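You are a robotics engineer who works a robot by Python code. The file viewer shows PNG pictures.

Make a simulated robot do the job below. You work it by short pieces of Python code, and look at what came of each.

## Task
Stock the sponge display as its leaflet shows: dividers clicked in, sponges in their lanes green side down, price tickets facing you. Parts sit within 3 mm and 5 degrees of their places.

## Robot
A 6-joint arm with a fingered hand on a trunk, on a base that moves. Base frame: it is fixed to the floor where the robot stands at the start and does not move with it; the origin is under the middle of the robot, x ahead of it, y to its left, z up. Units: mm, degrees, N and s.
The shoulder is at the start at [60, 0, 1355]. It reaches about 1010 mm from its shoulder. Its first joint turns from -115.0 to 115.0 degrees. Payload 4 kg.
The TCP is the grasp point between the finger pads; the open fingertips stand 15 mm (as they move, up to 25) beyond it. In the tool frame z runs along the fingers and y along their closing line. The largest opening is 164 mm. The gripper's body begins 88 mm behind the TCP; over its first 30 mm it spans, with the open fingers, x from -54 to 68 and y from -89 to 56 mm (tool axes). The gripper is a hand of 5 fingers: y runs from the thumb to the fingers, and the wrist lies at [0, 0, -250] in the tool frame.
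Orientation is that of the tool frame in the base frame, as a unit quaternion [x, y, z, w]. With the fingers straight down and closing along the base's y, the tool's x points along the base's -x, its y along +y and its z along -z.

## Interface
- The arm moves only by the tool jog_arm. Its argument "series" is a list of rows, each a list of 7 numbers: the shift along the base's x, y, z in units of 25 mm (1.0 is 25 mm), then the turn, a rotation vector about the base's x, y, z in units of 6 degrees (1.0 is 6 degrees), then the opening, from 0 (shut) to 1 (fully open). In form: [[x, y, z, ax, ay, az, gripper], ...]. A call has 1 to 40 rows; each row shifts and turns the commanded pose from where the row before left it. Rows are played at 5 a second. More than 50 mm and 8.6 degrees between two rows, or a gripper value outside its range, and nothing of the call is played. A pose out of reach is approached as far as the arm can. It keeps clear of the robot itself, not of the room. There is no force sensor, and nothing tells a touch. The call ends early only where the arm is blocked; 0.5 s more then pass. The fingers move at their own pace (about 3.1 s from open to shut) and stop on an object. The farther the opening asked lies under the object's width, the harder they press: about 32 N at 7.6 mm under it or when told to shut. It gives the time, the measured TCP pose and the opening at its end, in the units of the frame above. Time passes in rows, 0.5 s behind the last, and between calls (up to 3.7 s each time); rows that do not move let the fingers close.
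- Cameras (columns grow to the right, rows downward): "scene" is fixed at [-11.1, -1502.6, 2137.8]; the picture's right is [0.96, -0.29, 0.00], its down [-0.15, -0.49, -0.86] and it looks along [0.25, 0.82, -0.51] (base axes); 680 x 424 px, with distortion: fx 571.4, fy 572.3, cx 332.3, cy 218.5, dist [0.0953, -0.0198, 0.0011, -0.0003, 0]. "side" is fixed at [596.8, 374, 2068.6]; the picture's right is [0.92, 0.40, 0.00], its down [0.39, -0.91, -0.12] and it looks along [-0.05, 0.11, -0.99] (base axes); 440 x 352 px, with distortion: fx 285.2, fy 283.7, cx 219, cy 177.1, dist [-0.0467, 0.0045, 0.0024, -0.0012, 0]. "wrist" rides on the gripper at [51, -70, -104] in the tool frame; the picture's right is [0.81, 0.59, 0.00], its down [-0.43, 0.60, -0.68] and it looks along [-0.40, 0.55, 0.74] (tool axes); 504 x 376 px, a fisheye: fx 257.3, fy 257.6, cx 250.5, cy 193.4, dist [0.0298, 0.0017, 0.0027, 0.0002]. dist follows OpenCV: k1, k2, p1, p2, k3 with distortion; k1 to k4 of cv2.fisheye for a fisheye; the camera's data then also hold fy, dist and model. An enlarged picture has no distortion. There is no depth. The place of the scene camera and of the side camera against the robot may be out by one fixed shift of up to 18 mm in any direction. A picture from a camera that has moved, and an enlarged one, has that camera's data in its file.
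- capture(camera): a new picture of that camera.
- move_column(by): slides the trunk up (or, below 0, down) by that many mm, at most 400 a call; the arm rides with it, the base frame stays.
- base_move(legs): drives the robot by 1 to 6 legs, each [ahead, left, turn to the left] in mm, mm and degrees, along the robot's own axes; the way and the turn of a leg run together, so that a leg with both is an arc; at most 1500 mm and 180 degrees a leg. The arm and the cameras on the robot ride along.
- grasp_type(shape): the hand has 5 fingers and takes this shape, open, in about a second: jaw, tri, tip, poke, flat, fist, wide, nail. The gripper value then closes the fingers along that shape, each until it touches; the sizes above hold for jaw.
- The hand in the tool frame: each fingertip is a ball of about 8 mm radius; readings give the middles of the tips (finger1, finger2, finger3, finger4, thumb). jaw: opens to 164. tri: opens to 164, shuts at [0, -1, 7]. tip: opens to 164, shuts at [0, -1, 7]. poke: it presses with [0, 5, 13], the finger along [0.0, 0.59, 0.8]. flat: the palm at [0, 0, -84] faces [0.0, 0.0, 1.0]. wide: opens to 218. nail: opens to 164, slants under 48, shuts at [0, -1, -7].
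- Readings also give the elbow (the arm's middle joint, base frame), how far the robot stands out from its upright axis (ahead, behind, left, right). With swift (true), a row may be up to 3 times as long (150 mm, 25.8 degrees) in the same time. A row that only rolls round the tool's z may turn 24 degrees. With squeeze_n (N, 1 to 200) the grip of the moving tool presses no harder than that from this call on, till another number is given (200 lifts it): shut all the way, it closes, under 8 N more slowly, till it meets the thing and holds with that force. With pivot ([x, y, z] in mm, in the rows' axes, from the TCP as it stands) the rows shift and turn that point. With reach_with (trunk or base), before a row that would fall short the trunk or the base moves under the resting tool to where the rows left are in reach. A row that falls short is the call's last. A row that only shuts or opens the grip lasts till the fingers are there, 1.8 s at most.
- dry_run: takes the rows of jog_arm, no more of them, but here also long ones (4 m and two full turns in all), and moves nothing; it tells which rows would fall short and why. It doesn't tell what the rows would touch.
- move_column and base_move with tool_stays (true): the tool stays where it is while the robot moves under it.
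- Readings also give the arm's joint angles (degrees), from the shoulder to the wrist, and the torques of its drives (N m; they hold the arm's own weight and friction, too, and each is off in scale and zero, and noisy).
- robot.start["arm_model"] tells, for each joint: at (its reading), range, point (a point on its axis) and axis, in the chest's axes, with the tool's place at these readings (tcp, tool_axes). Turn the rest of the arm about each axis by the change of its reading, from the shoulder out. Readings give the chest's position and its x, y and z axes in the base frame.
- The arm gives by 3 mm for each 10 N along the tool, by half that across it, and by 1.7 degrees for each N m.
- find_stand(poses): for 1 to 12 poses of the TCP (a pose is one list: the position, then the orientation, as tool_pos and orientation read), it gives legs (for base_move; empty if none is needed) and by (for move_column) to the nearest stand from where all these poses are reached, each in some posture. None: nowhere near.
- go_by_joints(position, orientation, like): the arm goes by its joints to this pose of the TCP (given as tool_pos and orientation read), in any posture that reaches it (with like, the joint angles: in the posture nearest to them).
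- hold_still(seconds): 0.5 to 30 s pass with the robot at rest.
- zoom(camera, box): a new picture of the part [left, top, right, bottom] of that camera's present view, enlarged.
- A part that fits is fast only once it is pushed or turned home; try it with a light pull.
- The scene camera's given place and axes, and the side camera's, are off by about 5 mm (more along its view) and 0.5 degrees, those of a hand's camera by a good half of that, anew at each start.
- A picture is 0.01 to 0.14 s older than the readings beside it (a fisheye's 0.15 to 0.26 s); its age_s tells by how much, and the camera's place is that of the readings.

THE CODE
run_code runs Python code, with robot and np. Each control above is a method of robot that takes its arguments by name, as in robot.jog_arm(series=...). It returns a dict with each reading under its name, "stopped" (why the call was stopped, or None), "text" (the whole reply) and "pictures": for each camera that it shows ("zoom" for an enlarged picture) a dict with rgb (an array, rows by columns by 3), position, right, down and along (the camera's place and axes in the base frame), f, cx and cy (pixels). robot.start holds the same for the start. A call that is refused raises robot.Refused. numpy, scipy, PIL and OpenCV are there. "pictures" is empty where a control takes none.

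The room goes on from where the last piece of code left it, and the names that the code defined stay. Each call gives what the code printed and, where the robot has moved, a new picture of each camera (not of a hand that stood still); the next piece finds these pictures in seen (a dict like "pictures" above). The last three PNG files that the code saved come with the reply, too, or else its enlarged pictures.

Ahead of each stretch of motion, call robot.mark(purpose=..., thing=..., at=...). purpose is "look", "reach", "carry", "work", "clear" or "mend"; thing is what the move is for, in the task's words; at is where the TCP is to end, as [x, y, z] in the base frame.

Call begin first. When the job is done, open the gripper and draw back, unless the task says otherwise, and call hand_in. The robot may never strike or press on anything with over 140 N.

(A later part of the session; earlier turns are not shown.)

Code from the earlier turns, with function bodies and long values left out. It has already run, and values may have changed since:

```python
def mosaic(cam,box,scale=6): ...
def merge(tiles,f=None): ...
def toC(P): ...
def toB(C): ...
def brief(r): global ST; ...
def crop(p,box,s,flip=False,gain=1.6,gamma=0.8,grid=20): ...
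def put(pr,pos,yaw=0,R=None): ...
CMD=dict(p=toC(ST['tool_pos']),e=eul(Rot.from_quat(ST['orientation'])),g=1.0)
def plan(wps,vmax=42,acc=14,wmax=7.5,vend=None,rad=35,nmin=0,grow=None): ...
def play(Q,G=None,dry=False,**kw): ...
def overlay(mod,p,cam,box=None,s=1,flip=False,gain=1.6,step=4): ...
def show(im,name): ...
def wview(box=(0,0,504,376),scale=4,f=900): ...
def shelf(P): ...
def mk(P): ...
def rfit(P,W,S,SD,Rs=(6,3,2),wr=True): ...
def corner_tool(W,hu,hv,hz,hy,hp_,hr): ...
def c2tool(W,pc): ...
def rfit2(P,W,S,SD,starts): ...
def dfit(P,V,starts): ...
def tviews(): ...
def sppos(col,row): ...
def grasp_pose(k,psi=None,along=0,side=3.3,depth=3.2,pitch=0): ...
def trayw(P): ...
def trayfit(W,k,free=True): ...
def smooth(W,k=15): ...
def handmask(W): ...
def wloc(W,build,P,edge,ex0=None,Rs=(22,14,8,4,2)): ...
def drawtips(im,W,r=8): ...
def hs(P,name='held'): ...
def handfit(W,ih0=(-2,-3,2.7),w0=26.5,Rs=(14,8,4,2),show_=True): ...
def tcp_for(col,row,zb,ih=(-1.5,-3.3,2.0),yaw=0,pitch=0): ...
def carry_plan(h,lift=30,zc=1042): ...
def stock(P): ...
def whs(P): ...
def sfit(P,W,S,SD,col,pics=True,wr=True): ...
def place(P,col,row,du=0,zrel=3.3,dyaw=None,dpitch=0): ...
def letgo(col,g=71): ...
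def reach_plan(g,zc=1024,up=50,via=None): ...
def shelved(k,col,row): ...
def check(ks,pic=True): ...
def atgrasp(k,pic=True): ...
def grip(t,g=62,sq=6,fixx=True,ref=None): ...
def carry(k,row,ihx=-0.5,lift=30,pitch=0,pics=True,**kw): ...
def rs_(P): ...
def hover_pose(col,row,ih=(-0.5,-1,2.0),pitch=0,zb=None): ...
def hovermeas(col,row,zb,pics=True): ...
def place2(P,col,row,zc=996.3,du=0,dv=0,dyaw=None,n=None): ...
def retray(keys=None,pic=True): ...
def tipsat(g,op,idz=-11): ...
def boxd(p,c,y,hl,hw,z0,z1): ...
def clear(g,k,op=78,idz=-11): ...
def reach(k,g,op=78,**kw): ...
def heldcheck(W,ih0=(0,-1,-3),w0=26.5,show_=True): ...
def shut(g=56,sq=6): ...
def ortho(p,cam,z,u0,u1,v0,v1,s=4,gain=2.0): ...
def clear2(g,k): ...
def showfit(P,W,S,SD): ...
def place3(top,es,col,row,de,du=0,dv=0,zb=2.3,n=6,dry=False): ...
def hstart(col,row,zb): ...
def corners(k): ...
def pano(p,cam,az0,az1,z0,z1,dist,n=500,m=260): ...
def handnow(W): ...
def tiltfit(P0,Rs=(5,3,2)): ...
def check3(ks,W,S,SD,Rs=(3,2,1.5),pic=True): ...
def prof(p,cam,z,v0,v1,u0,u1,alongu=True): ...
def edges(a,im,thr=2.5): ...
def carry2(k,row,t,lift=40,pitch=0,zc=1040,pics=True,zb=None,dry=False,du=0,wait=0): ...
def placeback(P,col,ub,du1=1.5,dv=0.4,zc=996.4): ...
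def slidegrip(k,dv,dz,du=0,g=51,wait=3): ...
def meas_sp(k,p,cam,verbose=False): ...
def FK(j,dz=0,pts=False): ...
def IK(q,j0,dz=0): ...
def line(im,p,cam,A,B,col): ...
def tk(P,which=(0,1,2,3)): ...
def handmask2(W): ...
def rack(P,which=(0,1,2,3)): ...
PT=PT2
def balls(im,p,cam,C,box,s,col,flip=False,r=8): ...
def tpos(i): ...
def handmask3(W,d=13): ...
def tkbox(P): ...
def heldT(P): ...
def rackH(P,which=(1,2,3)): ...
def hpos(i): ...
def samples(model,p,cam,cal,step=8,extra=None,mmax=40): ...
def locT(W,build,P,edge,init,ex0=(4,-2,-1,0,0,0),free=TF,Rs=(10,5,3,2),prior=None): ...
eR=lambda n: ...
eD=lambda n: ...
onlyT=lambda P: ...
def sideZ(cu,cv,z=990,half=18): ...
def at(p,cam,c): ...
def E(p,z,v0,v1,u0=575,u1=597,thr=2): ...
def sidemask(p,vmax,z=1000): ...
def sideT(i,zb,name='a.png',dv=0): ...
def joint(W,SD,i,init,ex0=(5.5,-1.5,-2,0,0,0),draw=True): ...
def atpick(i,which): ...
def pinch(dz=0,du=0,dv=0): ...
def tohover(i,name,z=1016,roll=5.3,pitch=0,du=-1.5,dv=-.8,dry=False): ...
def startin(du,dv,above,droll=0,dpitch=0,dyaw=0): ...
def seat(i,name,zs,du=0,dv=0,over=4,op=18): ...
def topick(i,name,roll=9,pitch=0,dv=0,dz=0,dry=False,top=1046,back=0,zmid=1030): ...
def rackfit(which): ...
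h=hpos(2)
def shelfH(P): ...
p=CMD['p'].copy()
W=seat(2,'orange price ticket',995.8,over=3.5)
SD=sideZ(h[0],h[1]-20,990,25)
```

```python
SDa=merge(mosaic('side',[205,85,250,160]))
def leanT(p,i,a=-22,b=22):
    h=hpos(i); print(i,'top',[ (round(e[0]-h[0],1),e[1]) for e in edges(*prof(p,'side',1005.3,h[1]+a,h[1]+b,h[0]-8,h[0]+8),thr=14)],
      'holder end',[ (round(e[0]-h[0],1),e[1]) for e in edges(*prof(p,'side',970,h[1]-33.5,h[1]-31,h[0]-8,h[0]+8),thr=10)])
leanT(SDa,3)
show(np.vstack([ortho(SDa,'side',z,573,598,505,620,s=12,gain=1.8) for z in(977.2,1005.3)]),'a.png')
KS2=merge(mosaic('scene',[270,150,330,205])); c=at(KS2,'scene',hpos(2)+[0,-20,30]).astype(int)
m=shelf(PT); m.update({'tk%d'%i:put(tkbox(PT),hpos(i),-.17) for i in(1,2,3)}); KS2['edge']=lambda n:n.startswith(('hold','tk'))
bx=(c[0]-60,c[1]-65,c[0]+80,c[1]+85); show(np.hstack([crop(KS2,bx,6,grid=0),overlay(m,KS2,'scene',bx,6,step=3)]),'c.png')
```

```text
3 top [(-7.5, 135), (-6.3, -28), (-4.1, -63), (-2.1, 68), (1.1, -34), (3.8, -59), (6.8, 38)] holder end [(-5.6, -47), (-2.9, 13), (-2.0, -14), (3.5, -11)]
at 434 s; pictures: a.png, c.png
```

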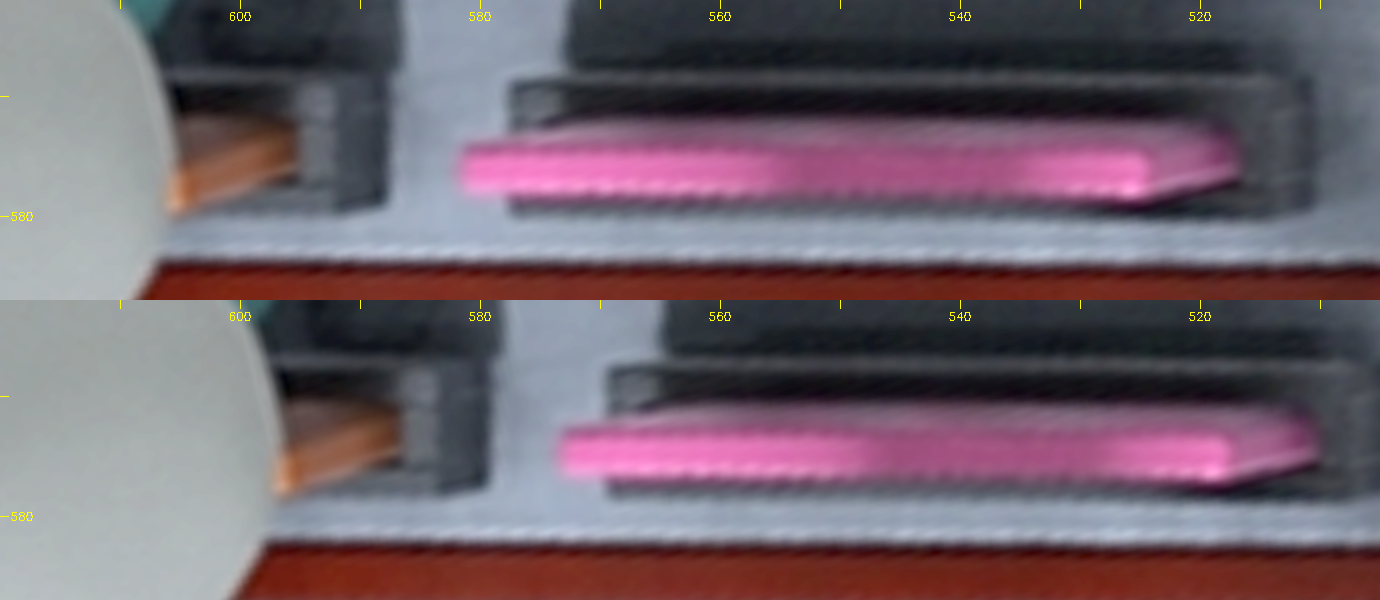

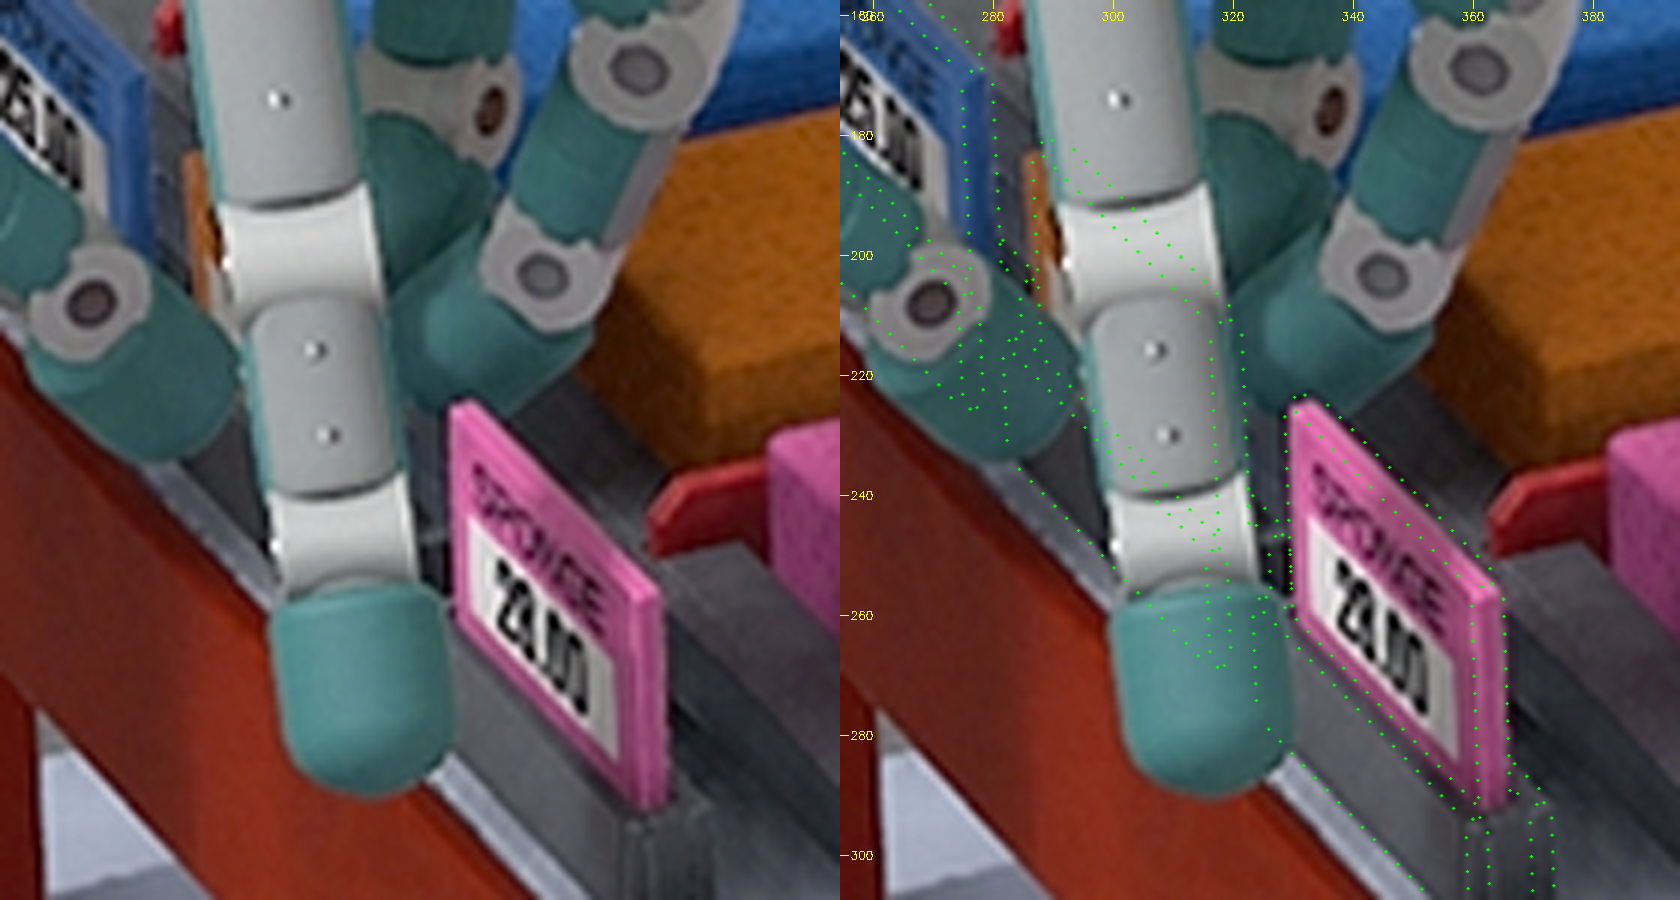

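```python
TPL=[1,2,3]
rackfit((2,))
r=topick(2,'yellow price ticket',dry=True,pitch=3,dv=-12.5,dz=-.5,zmid=1026)
print(tipsat(np.array([584.4,781.3-13,996,-90.1,3,5.5]),18).round(1))
j=np.array(ST['joint angles'])
for q in[(584.4,767,1038,-90.1,3,5.5),(584.4,767,996,-90.1,3,5.5)]:
    j,er=IK(q,j); print(np.round(j),er, toC(FK(j,0,True)[2]).round())
```

```text
cost 40.0 n [517] med px [0.24]
bu=523.18(0.07), byaw=-0.13(0.04)
was 522.9207001790152 -0.1974479600618422
[ 583.8  622.9 1003.3  -90.2    2.6    6. ] [-29.   4.   0. 124.   1.  46.  20.] 0.0
[ 583.8  622.9 1019.4  -90.2    2.6    6. ] [-29.   3.   0. 123.   1.  48.  20.] 0.0
[ 580.9  621.5 1043.3  -90.2    2.6    6.1] [-29.   0.   0. 122.   0.  51.  20.] 0.0
[ 553.4  608.1 1037.2  -90.2    2.4    7.3] [-29.  -5.   0. 128.  -0.  49.  21.] 0.0
[ 527.9  595.1 1023.8  -90.1    2.2    8.4] [-29.  -9.   0. 134.  -1.  46.  21.] 0.0
[515.7 586.7 996.3 -90.1   2.3   9. ] [-29.  -9.   0. 139.  -1.  40.  21.] 0.0
[515.3 583.2 964.6 -90.1   2.6   9. ] [-28.  -5.   0. 141.  -1.  35.  20.] 0.0
[515.6 580.2 934.4 -90.1   2.8   9. ] [-27.  -1.   0. 142.  -0.  29.  19.] 0.0
[516.6 578.3 908.5 -90.1   3.    9. ] [-27.   3.   0. 143.   0.  24.  18.] 0.0
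[518.6 578.2 887.2 -90.1   3.    9. ] [-27.   7.   0. 143.   0.  20.  17.] 0.0
[520.3 578.2 870.3 -90.1   3.    9. ] [-26.  11.   0. 143.   1.  17.  17.] 0.0
[520.8 578.2 857.7 -90.1   3.    9. ] [-26.  13.   0. 142.   1.  15.  17.] 0.0
[520.8 578.2 849.7 -90.1   3.    9. ] [-26.  14.   0. 142.   1.  14.  17.] 0.0
[520.8 578.2 846.1 -90.1   3.    9. ] [-26.  15.   0. 142.   1.  13.  17.] 0.0
14 every row is in reach
fingertips at the last pose, as now bent (base frame): [[368.0, 755.0, 855.0], [434.0, 665.0, 844.0], [438.0, 645.0, 842.0], [402.0, 537.0, 846.0], [406.0, 650.0, 839.0]]
[[ 568.1  768.8  987.9]
 [ 598.7  778.6  991.4]
 [ 598.7  758.5  990.3]
 [ 547.7  879.8 1009.4]
 [ 547.3  656.1  997.6]]
[-45.  12.   0. 109.  -1.  53.  37.] 2.2737367544323206e-13 [[ 176.  470. 1020.]
 [ 176.  470. 1120.]
 [ 193.  483. 1224.]
 [ 264.  535. 1458.]
 [ 370.  613. 1426.]
 [ 561.  754. 1287.]
 [ 567.  758. 1217.]]
[-45.  15.   0. 111.  -1.  48.  37.] 3.410605131648481e-13 [[ 176.  470. 1020.]
 [ 176.  470. 1120.]
 [ 198.  486. 1223.]
 [ 279.  546. 1451.]
 [ 382.  622. 1406.]
 [ 561.  754. 1245.]
 [ 567.  758. 1175.]]
at 434 s; pictures: scene, wrist, side, r.png
```

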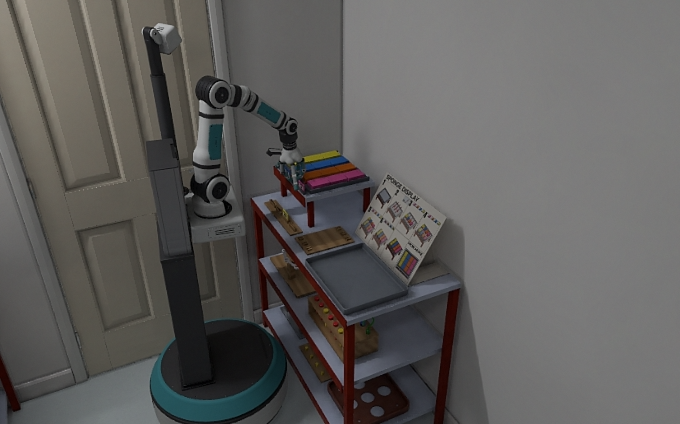

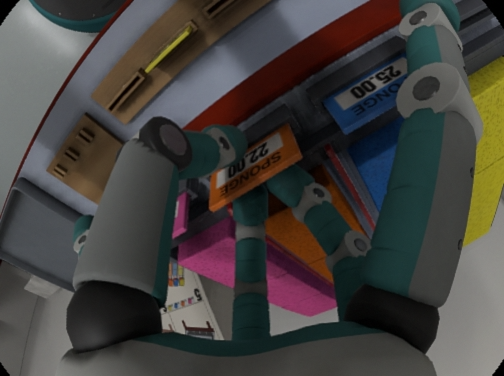

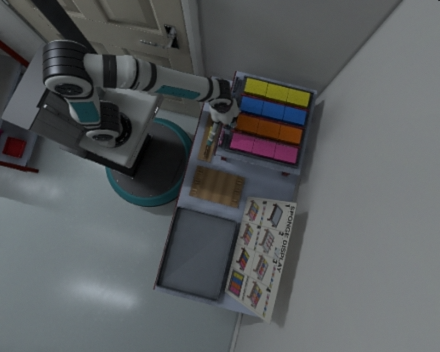

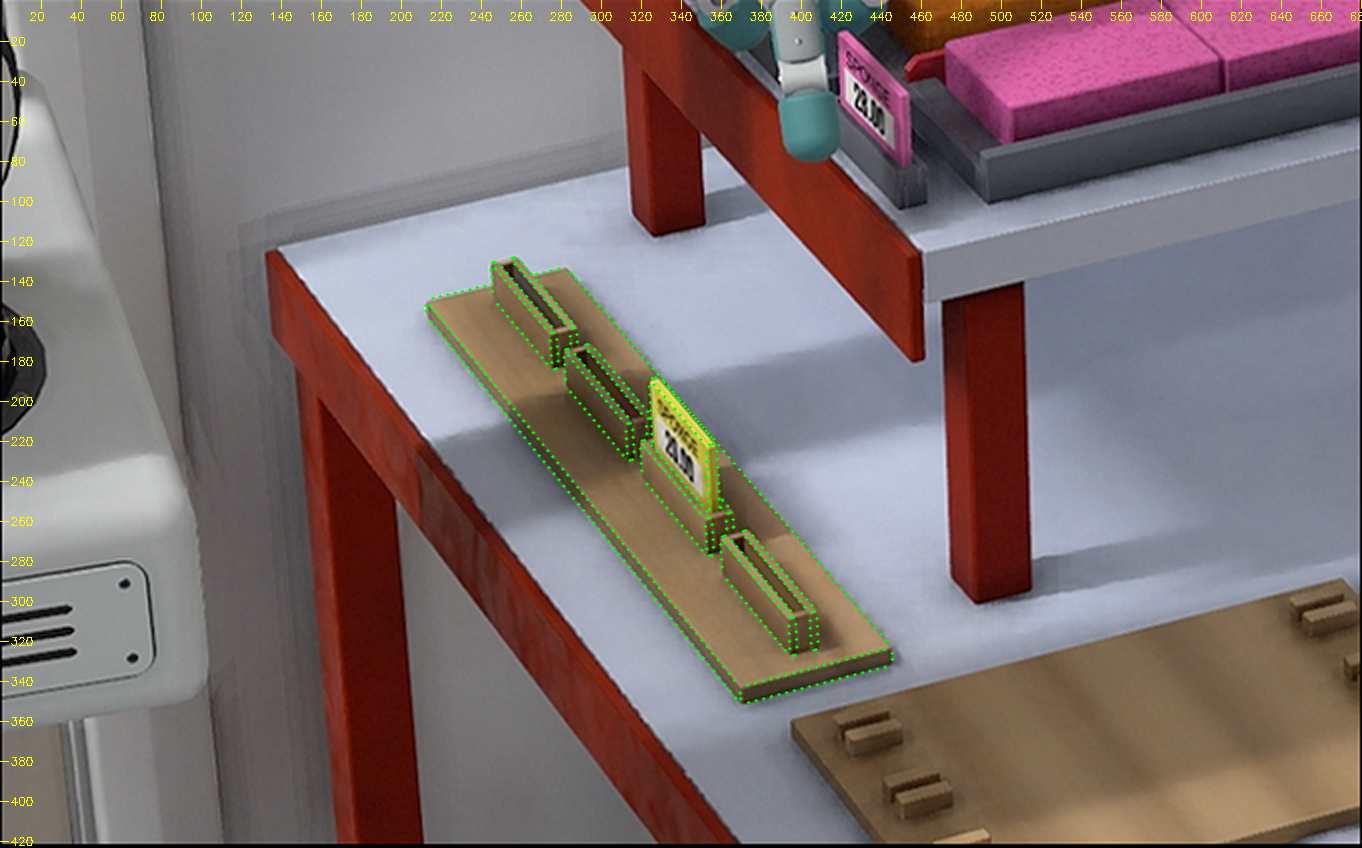

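```python
r=topick(2,'yellow price ticket',pitch=3,dv=-12.5,dz=-.5,zmid=1026)
W=atpick(2,())
```

```text
t 437.2 stop None C [520.4 575.  847.7] rot(cart zyx) [-90.37, 2.9, 8.86] open 18.9
 tips [[113.1, -36.6, -11.7], [9.8, 14.2, 7.6], [-9.6, 13.5, 6.9], [-112.0, -36.6, -11.1], [0.2, -17.0, 6.2]]
 j [-26.1, 14.3, 0.0, 142.8, -0.1, 13.4, 17.9] tq [0.47, -14.36, 0.27, -6.08, 0.18, -0.34, -0.36] chest [39.2, 492.4, 1120.1]
 rows 14 cmd [520.8 578.2 846.1] [-90.13, 3.0, 9.0] meas-cmd [-0.4 -3.2  1.6]
cost 31.2 n [270] med px [0.59]

ex [array([ 4.4 , -1.13, -2.44,  0.36,  0.16,  0.04])]
true-cmd [-0.2  1.6  4.1] true-ticket [ -2.5 -12.4 850.2]
at 437 s; pictures: scene, wrist, side, a.png
```

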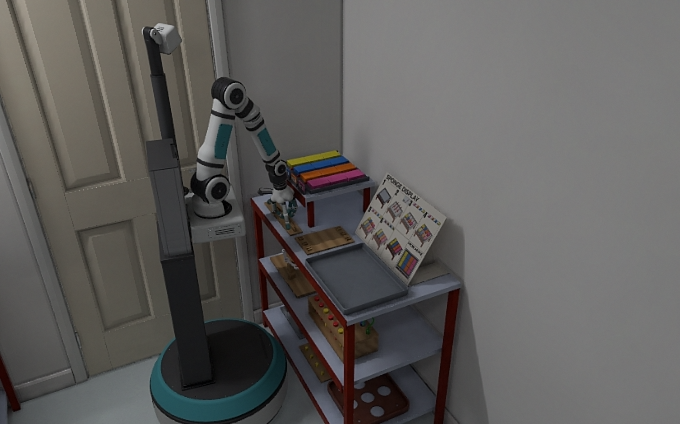

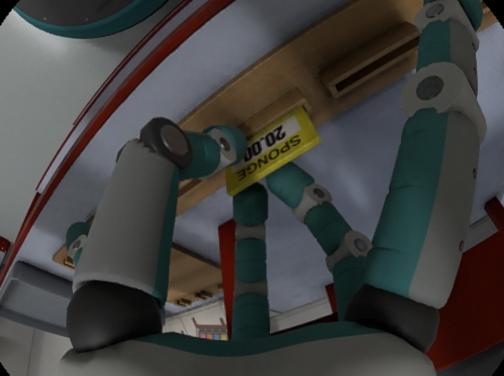

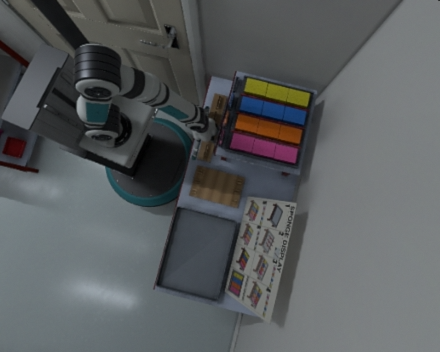

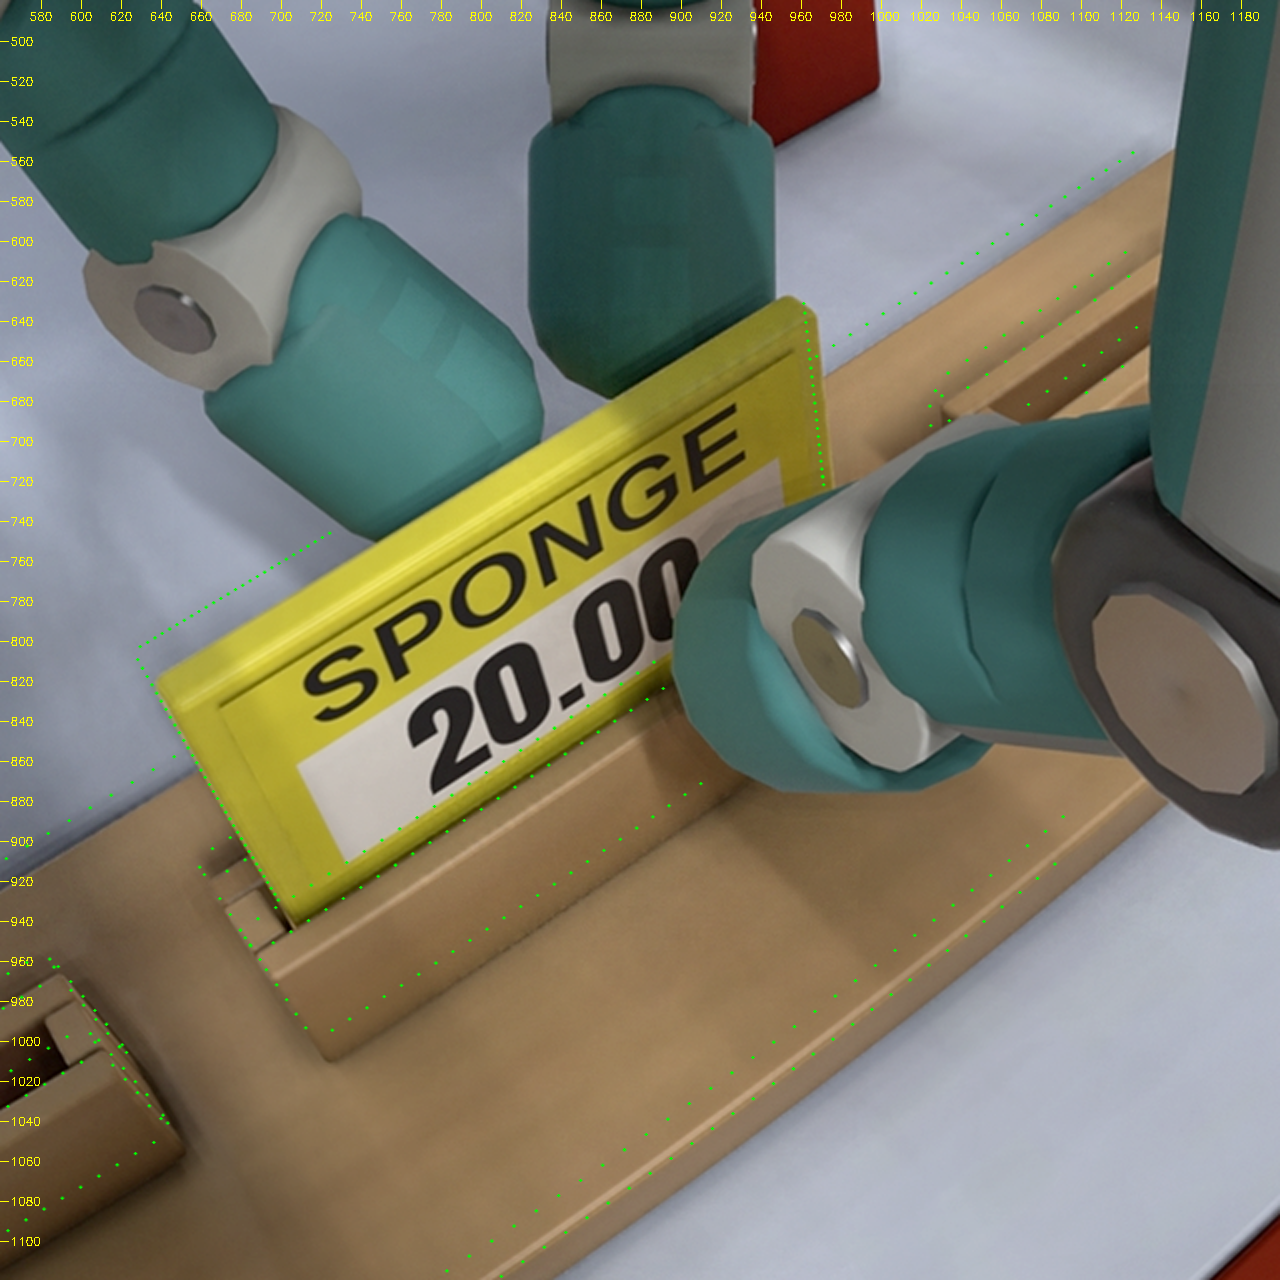

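```python
pinch(-.8,du=-.3)
W=wview(); show(crop(W,(560,500,1120,1060),2,True,grid=20),'a.png'); WG3=W
```

```text
t 439.3 stop None C [520.5 575.  846.1] rot(cart zyx) [-90.54, 2.73, 9.0] open 1.3
 tips [[96.5, -31.0, 2.4], [6.2, 7.5, 7.8], [-5.6, 6.9, 8.9], [-94.6, -29.4, 2.9], [0.9, -7.3, 4.6]]
 j [-26.2, 14.5, 0.0, 142.8, -0.1, 13.2, 18.0] tq [0.22, -13.7, 0.12, -6.6, 0.1, -0.38, -0.3] chest [39.1, 492.4, 1120.1]
 rows 5 cmd [520.5 578.2 845.3] [-90.13, 3.0, 9.0] meas-cmd [-0.  -3.2  0.8]
at 439 s; pictures: scene, wrist, side, a.png
```

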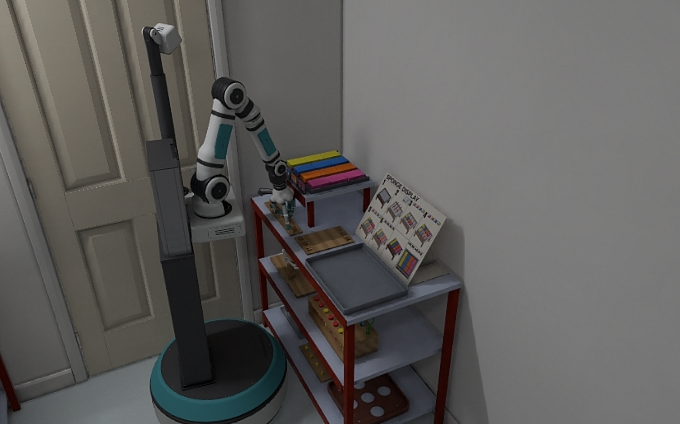

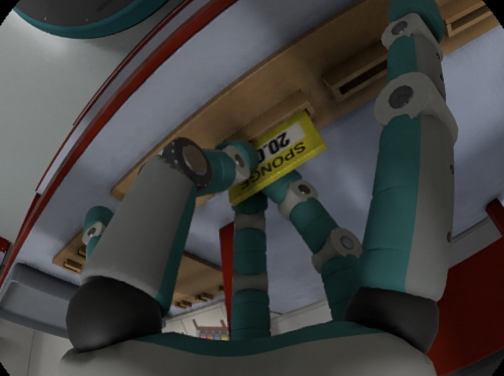

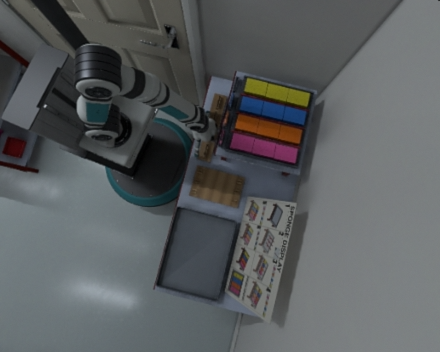

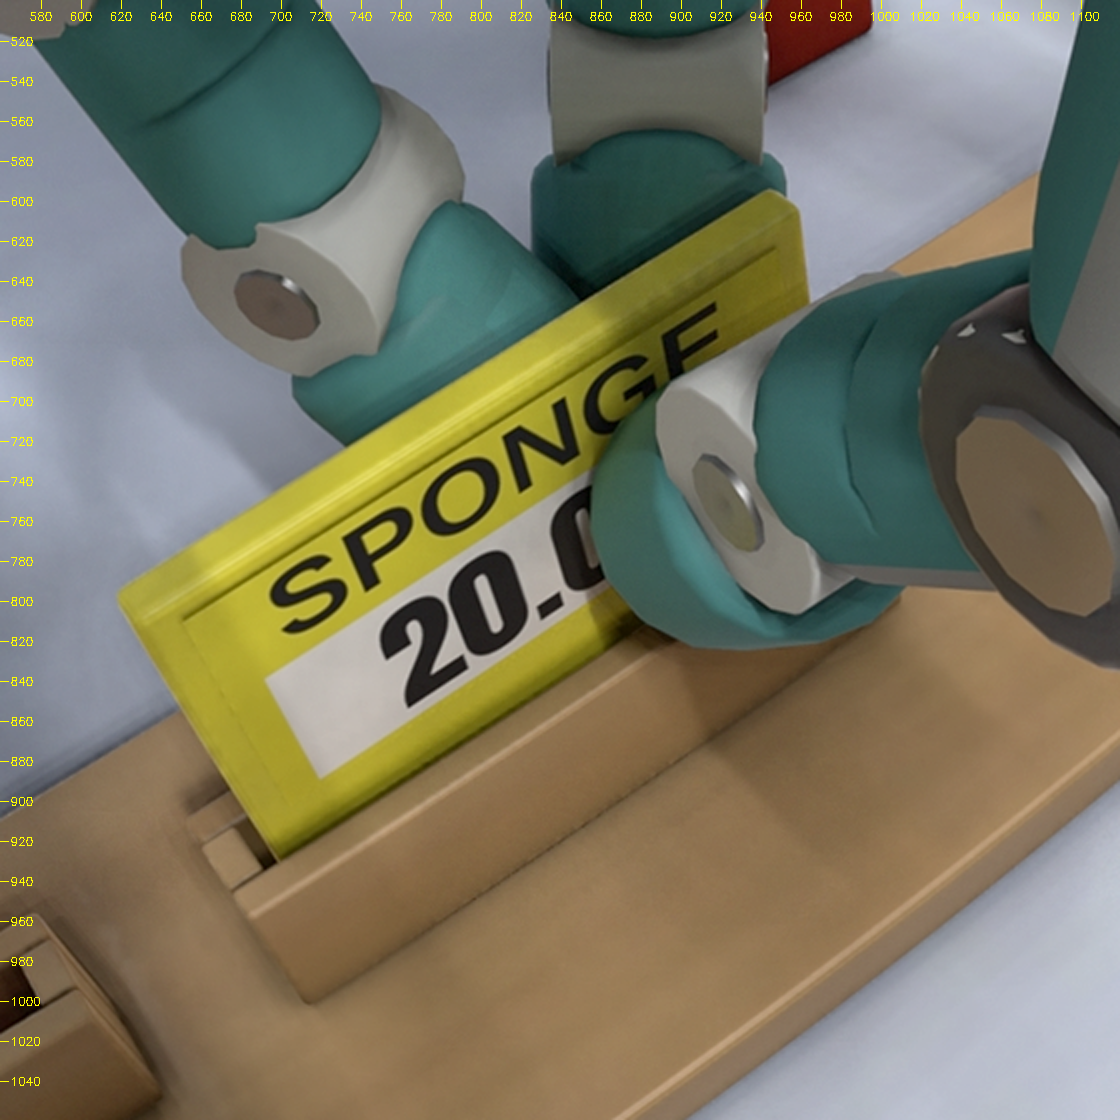

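```python
def tohover(i,name,z=1016,roll=5.3,pitch=0,du=-1.5,dv=-.8,dry=False,k=.55):
    p=CMD['p'].copy(); e=CMD['e'].copy(); h=hpos(i)+[du,dv,0]
    robot.mark(purpose='carry',thing=name,at=toB([h[0],h[1],996]).tolist())
    Q1=np.array([np.r_[p[:2],p[2]+d,e] for d in(3,9,18)]); c0=dict(CMD); CMD['p']=Q1[-1,:3].copy()
    Q=plan([(p[0]-2,p[1],p[2]+50,*e),(p[0]-4,p[1]*(1-k)+h[1]*k,1038,-90.1,pitch,8),(h[0],h[1],1040,-90.1,pitch,roll),(h[0],h[1],z,-90.1,pitch,roll)],vmax=34,acc=16,vend=4,rad=[15,35,12])
    CMD.update(c0); Q=np.vstack([Q1,Q]); print(np.round(Q[:,:3]))
    return play(Q)
tohover(0,'yellow price ticket',z=1016.5,roll=5.6,pitch=3.5,dv=-13.6,k=.78)
W=wview(); SD=sideT(0,984); h=hpos(0)
PJ=joint(W,SD,0,[h[0],h[1],984,0,0,0])
show(crop(W,(560,500,1120,1060),2,True,grid=20),'b.png')
```

```text
[[ 520.  578.  848.]
 [ 520.  578.  854.]
 [ 520.  578.  863.]
 [ 520.  578.  875.]
 [ 518.  584.  899.]
 [ 518.  606.  922.]
 [ 518.  629.  944.]
 [ 517.  652.  966.]
 [ 517.  675.  989.]
 [ 517.  698. 1010.]
 [ 521.  719. 1029.]
 [ 536.  737. 1038.]
 [ 554.  749. 1039.]
 [ 569.  758. 1040.]
 [ 581.  766. 1038.]
 [ 585.  768. 1028.]
 [ 585.  768. 1021.]
 [ 585.  768. 1016.]]
t 443.4 stop None C [ 584.5  765.7 1017.9] rot(cart zyx) [-90.51, 3.46, 5.8] open 1.8
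 tips [[96.5, -31.0, 2.4], [5.1, 8.3, 6.5], [-6.7, 8.1, 8.0], [-89.4, -29.3, 5.1], [0.9, -7.3, 4.6]]
 j [-45.3, 12.4, 0.0, 110.8, -0.8, 49.9, 37.5] tq [0.25, -18.12, 0.08, -10.68, 0.16, -0.23, -0.37] chest [40.9, 492.1, 1119.6]
 rows 18 cmd [ 584.6  767.7 1016.5] [-90.1, 3.5, 5.6] meas-cmd [-0.1 -2.   1.4]
holder [586.1 781.3 961.3]
 wall   [(578.3, -26), (580.5, -37), (582.7, -14), (584.0, 19), (588.1, -17), (589.1, 12), (591.5, -19), (592.9, -39), (595.8, 16)]
 bottom [(577.5, 112), (578.8, -27), (581.0, -56), (583.2, 71), (584.5, -46), (586.5, -12), (588.1, -68), (589.2, 39), (593.4, -17)]
 top    []
 end bottom [(745.8, 42), (749.0, -72), (753.8, 90), (754.9, -15)] want 753.4
hand [0.9 1.8 2.2] ex [ 3.8 -1.7 -1.9 -0.   0.1  0.1]
tool zyx [-90.5   3.5   5.8]
cost 18.1 n [157, 22] med px [0.18, 0.4]
Tu=586.53(0.11), Tv=781.53(0.11), Tz=983.60(0.20), Ty=-0.69(0.23), Tl=0.21(0.13), Tr=-1.28(0.20)
bottom - slot [0.4 0.2 6.4]
at 443 s; pictures: scene, wrist, side, a.png, j.png, b.png
```

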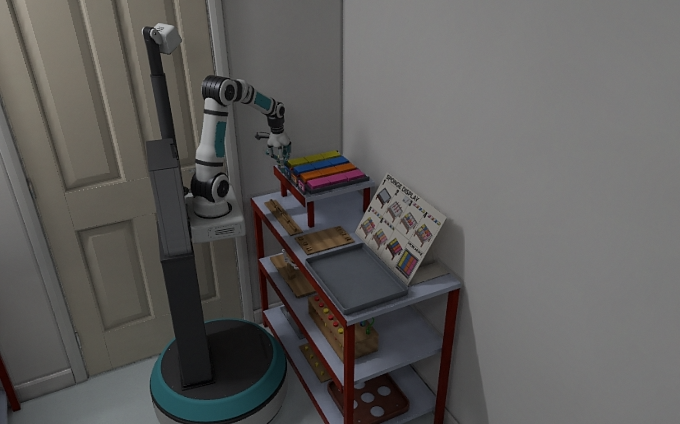

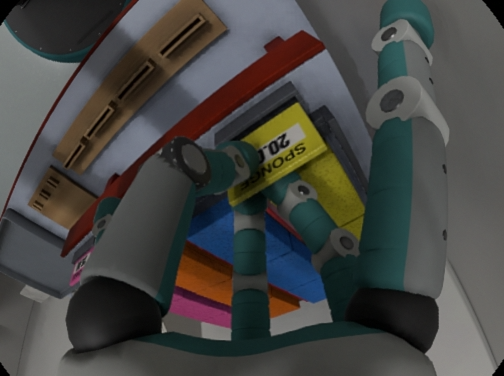

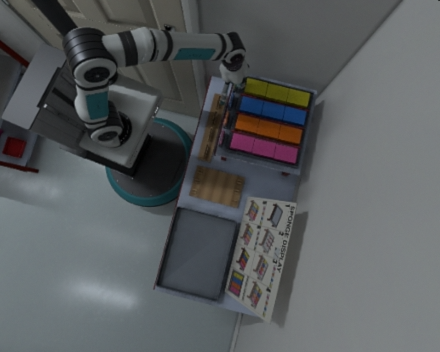

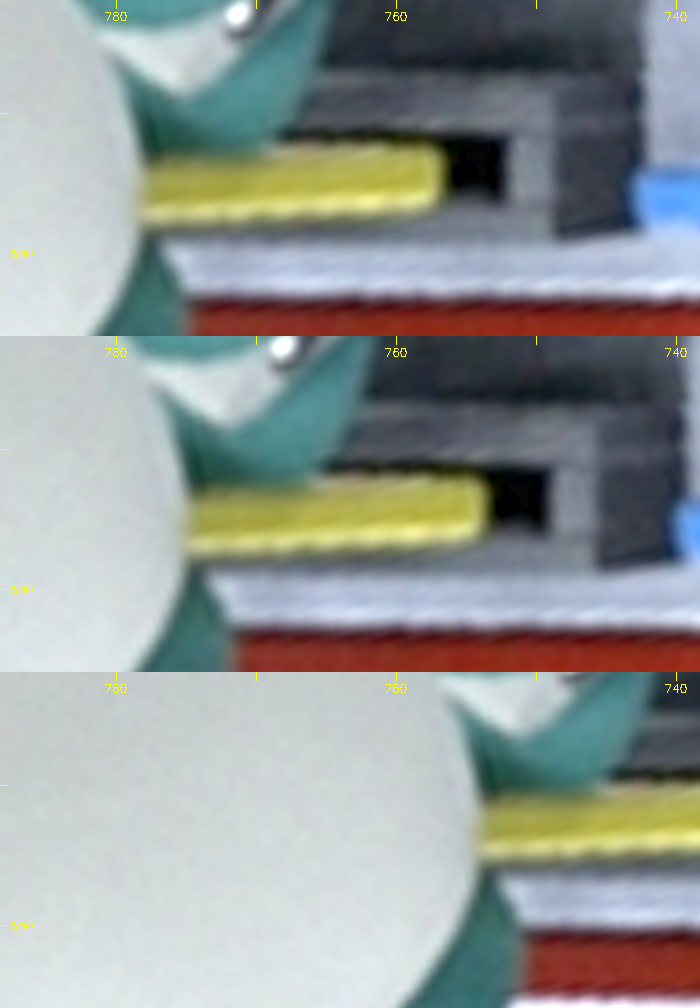

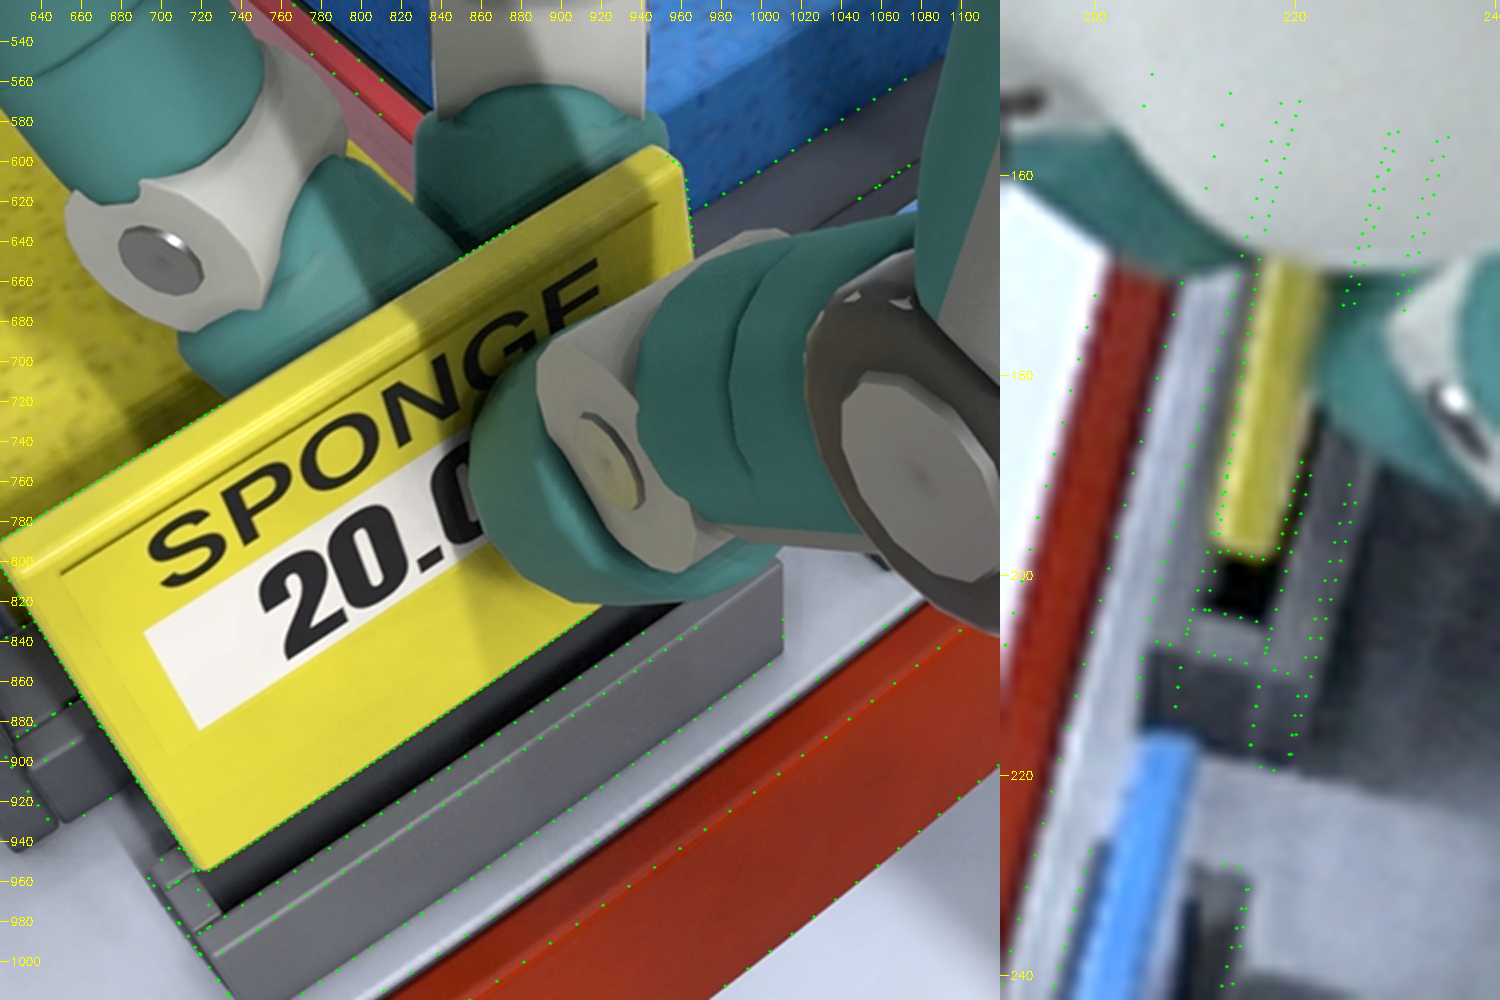

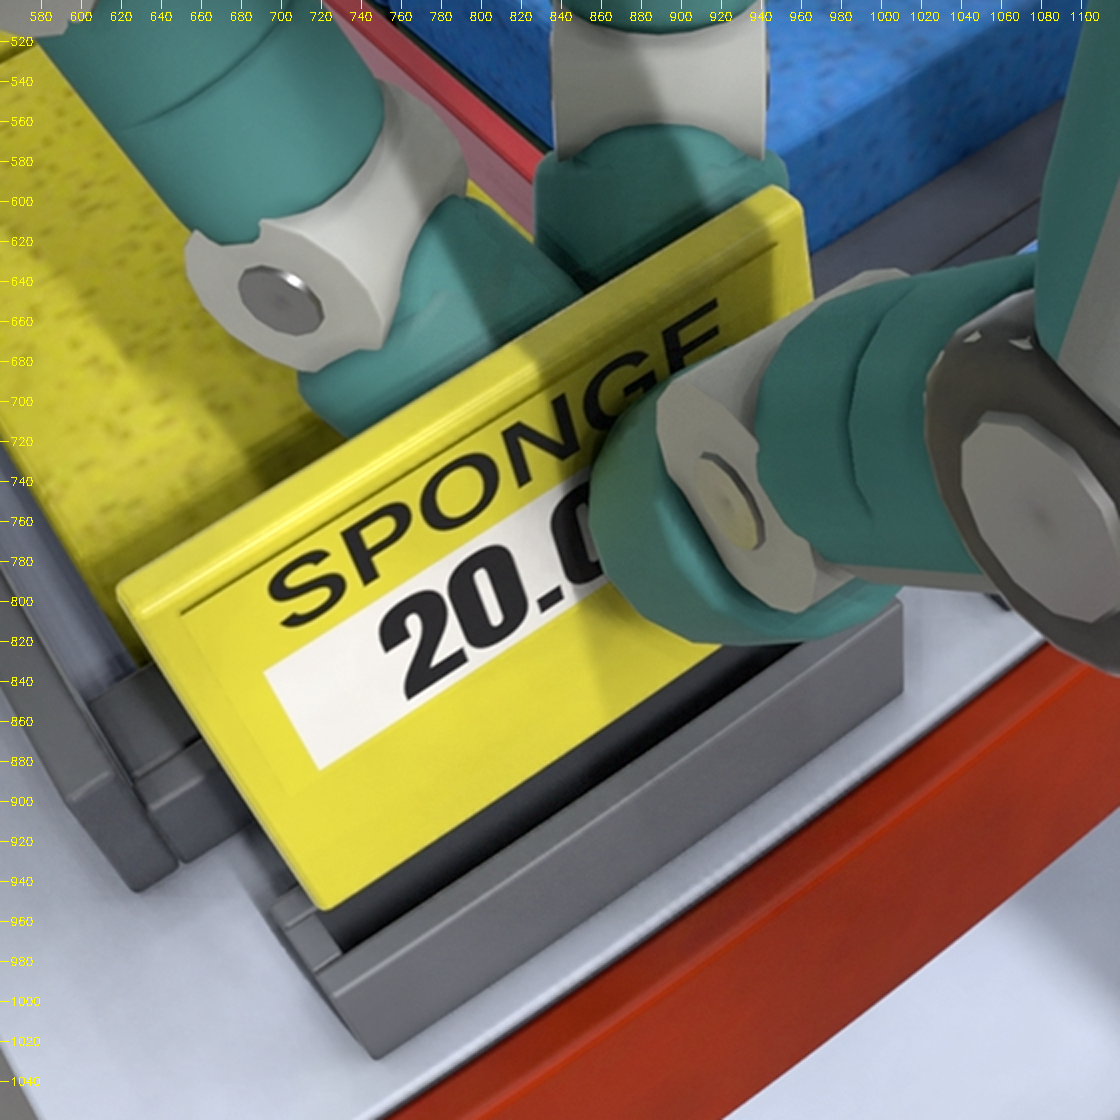

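```python
W=startin(-.25,-1.0,6.4,dpitch=1.2,dyaw=.4)
show(crop(W,(560,500,1120,1060),2,True,grid=20),'b.png')
```

```text
t 444.8 stop None C [ 584.5  763.3 1007.1] rot(cart zyx) [-90.06, 4.51, 5.65] open 2.2
 tips [[96.5, -31.0, 2.4], [6.3, 8.2, 7.7], [-6.7, 8.1, 8.0], [-89.4, -29.3, 5.1], [0.9, -7.3, 4.6]]
 j [-44.7, 12.9, 0.0, 112.0, 0.5, 47.8, 35.6] tq [0.09, -17.93, 0.23, -10.31, 0.15, -0.25, -0.34] chest [40.8, 492.0, 1119.6]
 rows 5 cmd [ 584.4  766.7 1005.6] [-89.7, 4.7, 5.6] meas-cmd [ 0.2 -3.5  1.5]
at 445 s; pictures: scene, wrist, side, b.png
```

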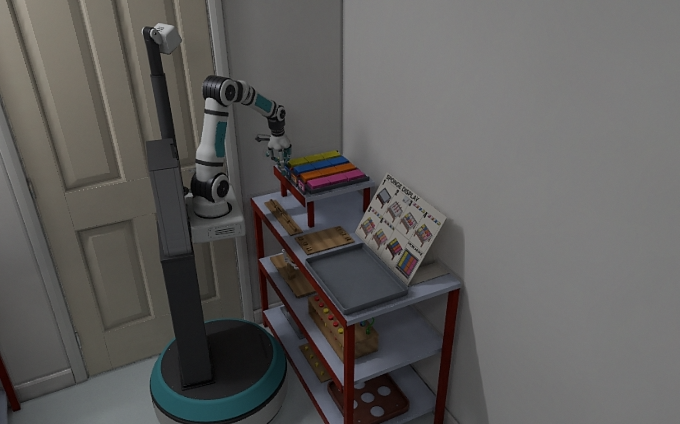

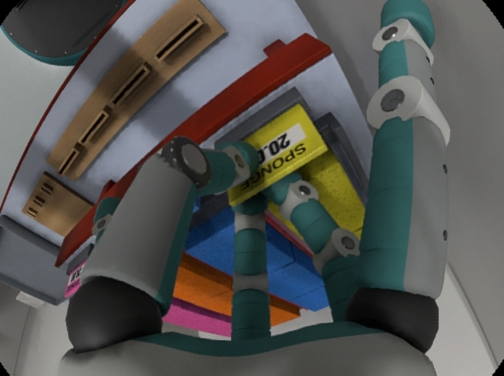

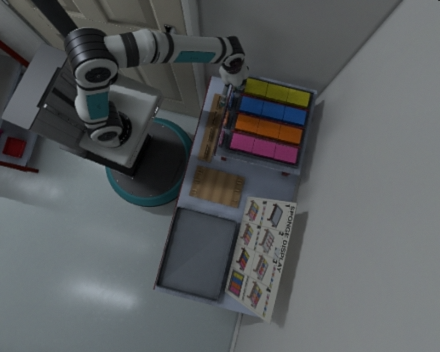

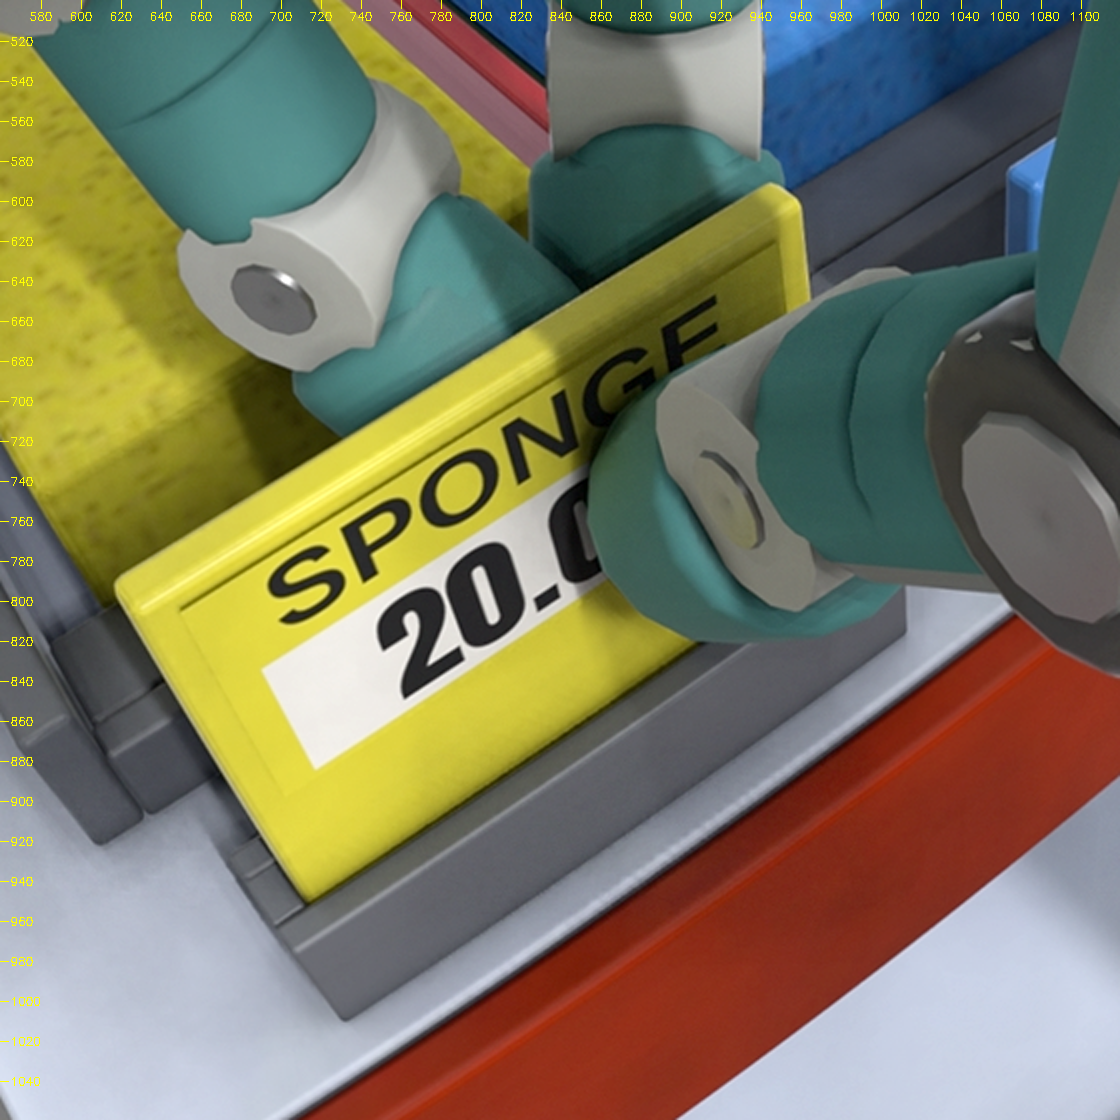

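```python
W=seat(0,'yellow price ticket',993.8,over=3.5)
show(crop(W,(560,500,1120,1060),2,True,grid=20),'b.png')
SD=sideZ(h[0],h[1]-20,990,25)
PJ=joint(W,SD,0,[h[0],h[1],961.3,0,0,0])
```

```text
t 447.1 stop None C [584.4 764.  995.1] rot(cart zyx) [-90.06, 4.51, 5.65] open 2.0
 tips [[97.7, -32.3, 1.2], [5.3, 7.7, 6.8], [-6.7, 8.1, 8.0], [-89.4, -29.3, 5.1], [-0.1, -6.2, 5.0]]
 j [-44.7, 13.9, 0.0, 112.6, 0.5, 46.2, 35.6] tq [-0.09, -16.86, 0.14, -10.32, 0.14, -0.25, -0.25] chest [40.8, 491.9, 1119.5]
 rows 9 cmd [584.4 766.7 994.1] [-89.7, 4.7, 5.6] meas-cmd [ 0.1 -2.7  1. ]
t 448.6 stop None C [584.6 764.2 995. ] rot(cart zyx) [-90.06, 4.51, 5.65] open 18.0
 tips [[108.9, -35.3, -7.0], [10.0, 13.8, 7.1], [-9.1, 13.9, 6.8], [-108.8, -35.8, -7.1], [-0.4, -16.1, 6.7]]
 j [-44.7, 13.9, 0.0, 112.6, 0.5, 46.2, 35.6] tq [0.15, -17.71, 0.39, -10.41, 0.13, -0.19, -0.31] chest [40.9, 492.0, 1119.6]
 rows 1 cmd [584.4 766.7 994.1] [-89.7, 4.7, 5.6] meas-cmd [ 0.2 -2.6  0.9]
hand [0.7 2.3 2.5] ex [ 4.7 -1.5 -2.   0.   0.2 -0.1]
tool zyx [-89.9   4.5   5.7]
cost 6.0 n [72, 14] med px [0.23, 0.21]
Tu=586.75(0.46), Tv=782.15(0.16), Tz=962.26(0.30), Ty=0.93(0.41), Tl=-2.78(0.69), Tr=0.01(0.31)
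bottom - slot [  0.6   0.8 -14.9]
at 449 s; pictures: scene, wrist, side, b.png, j.png
```

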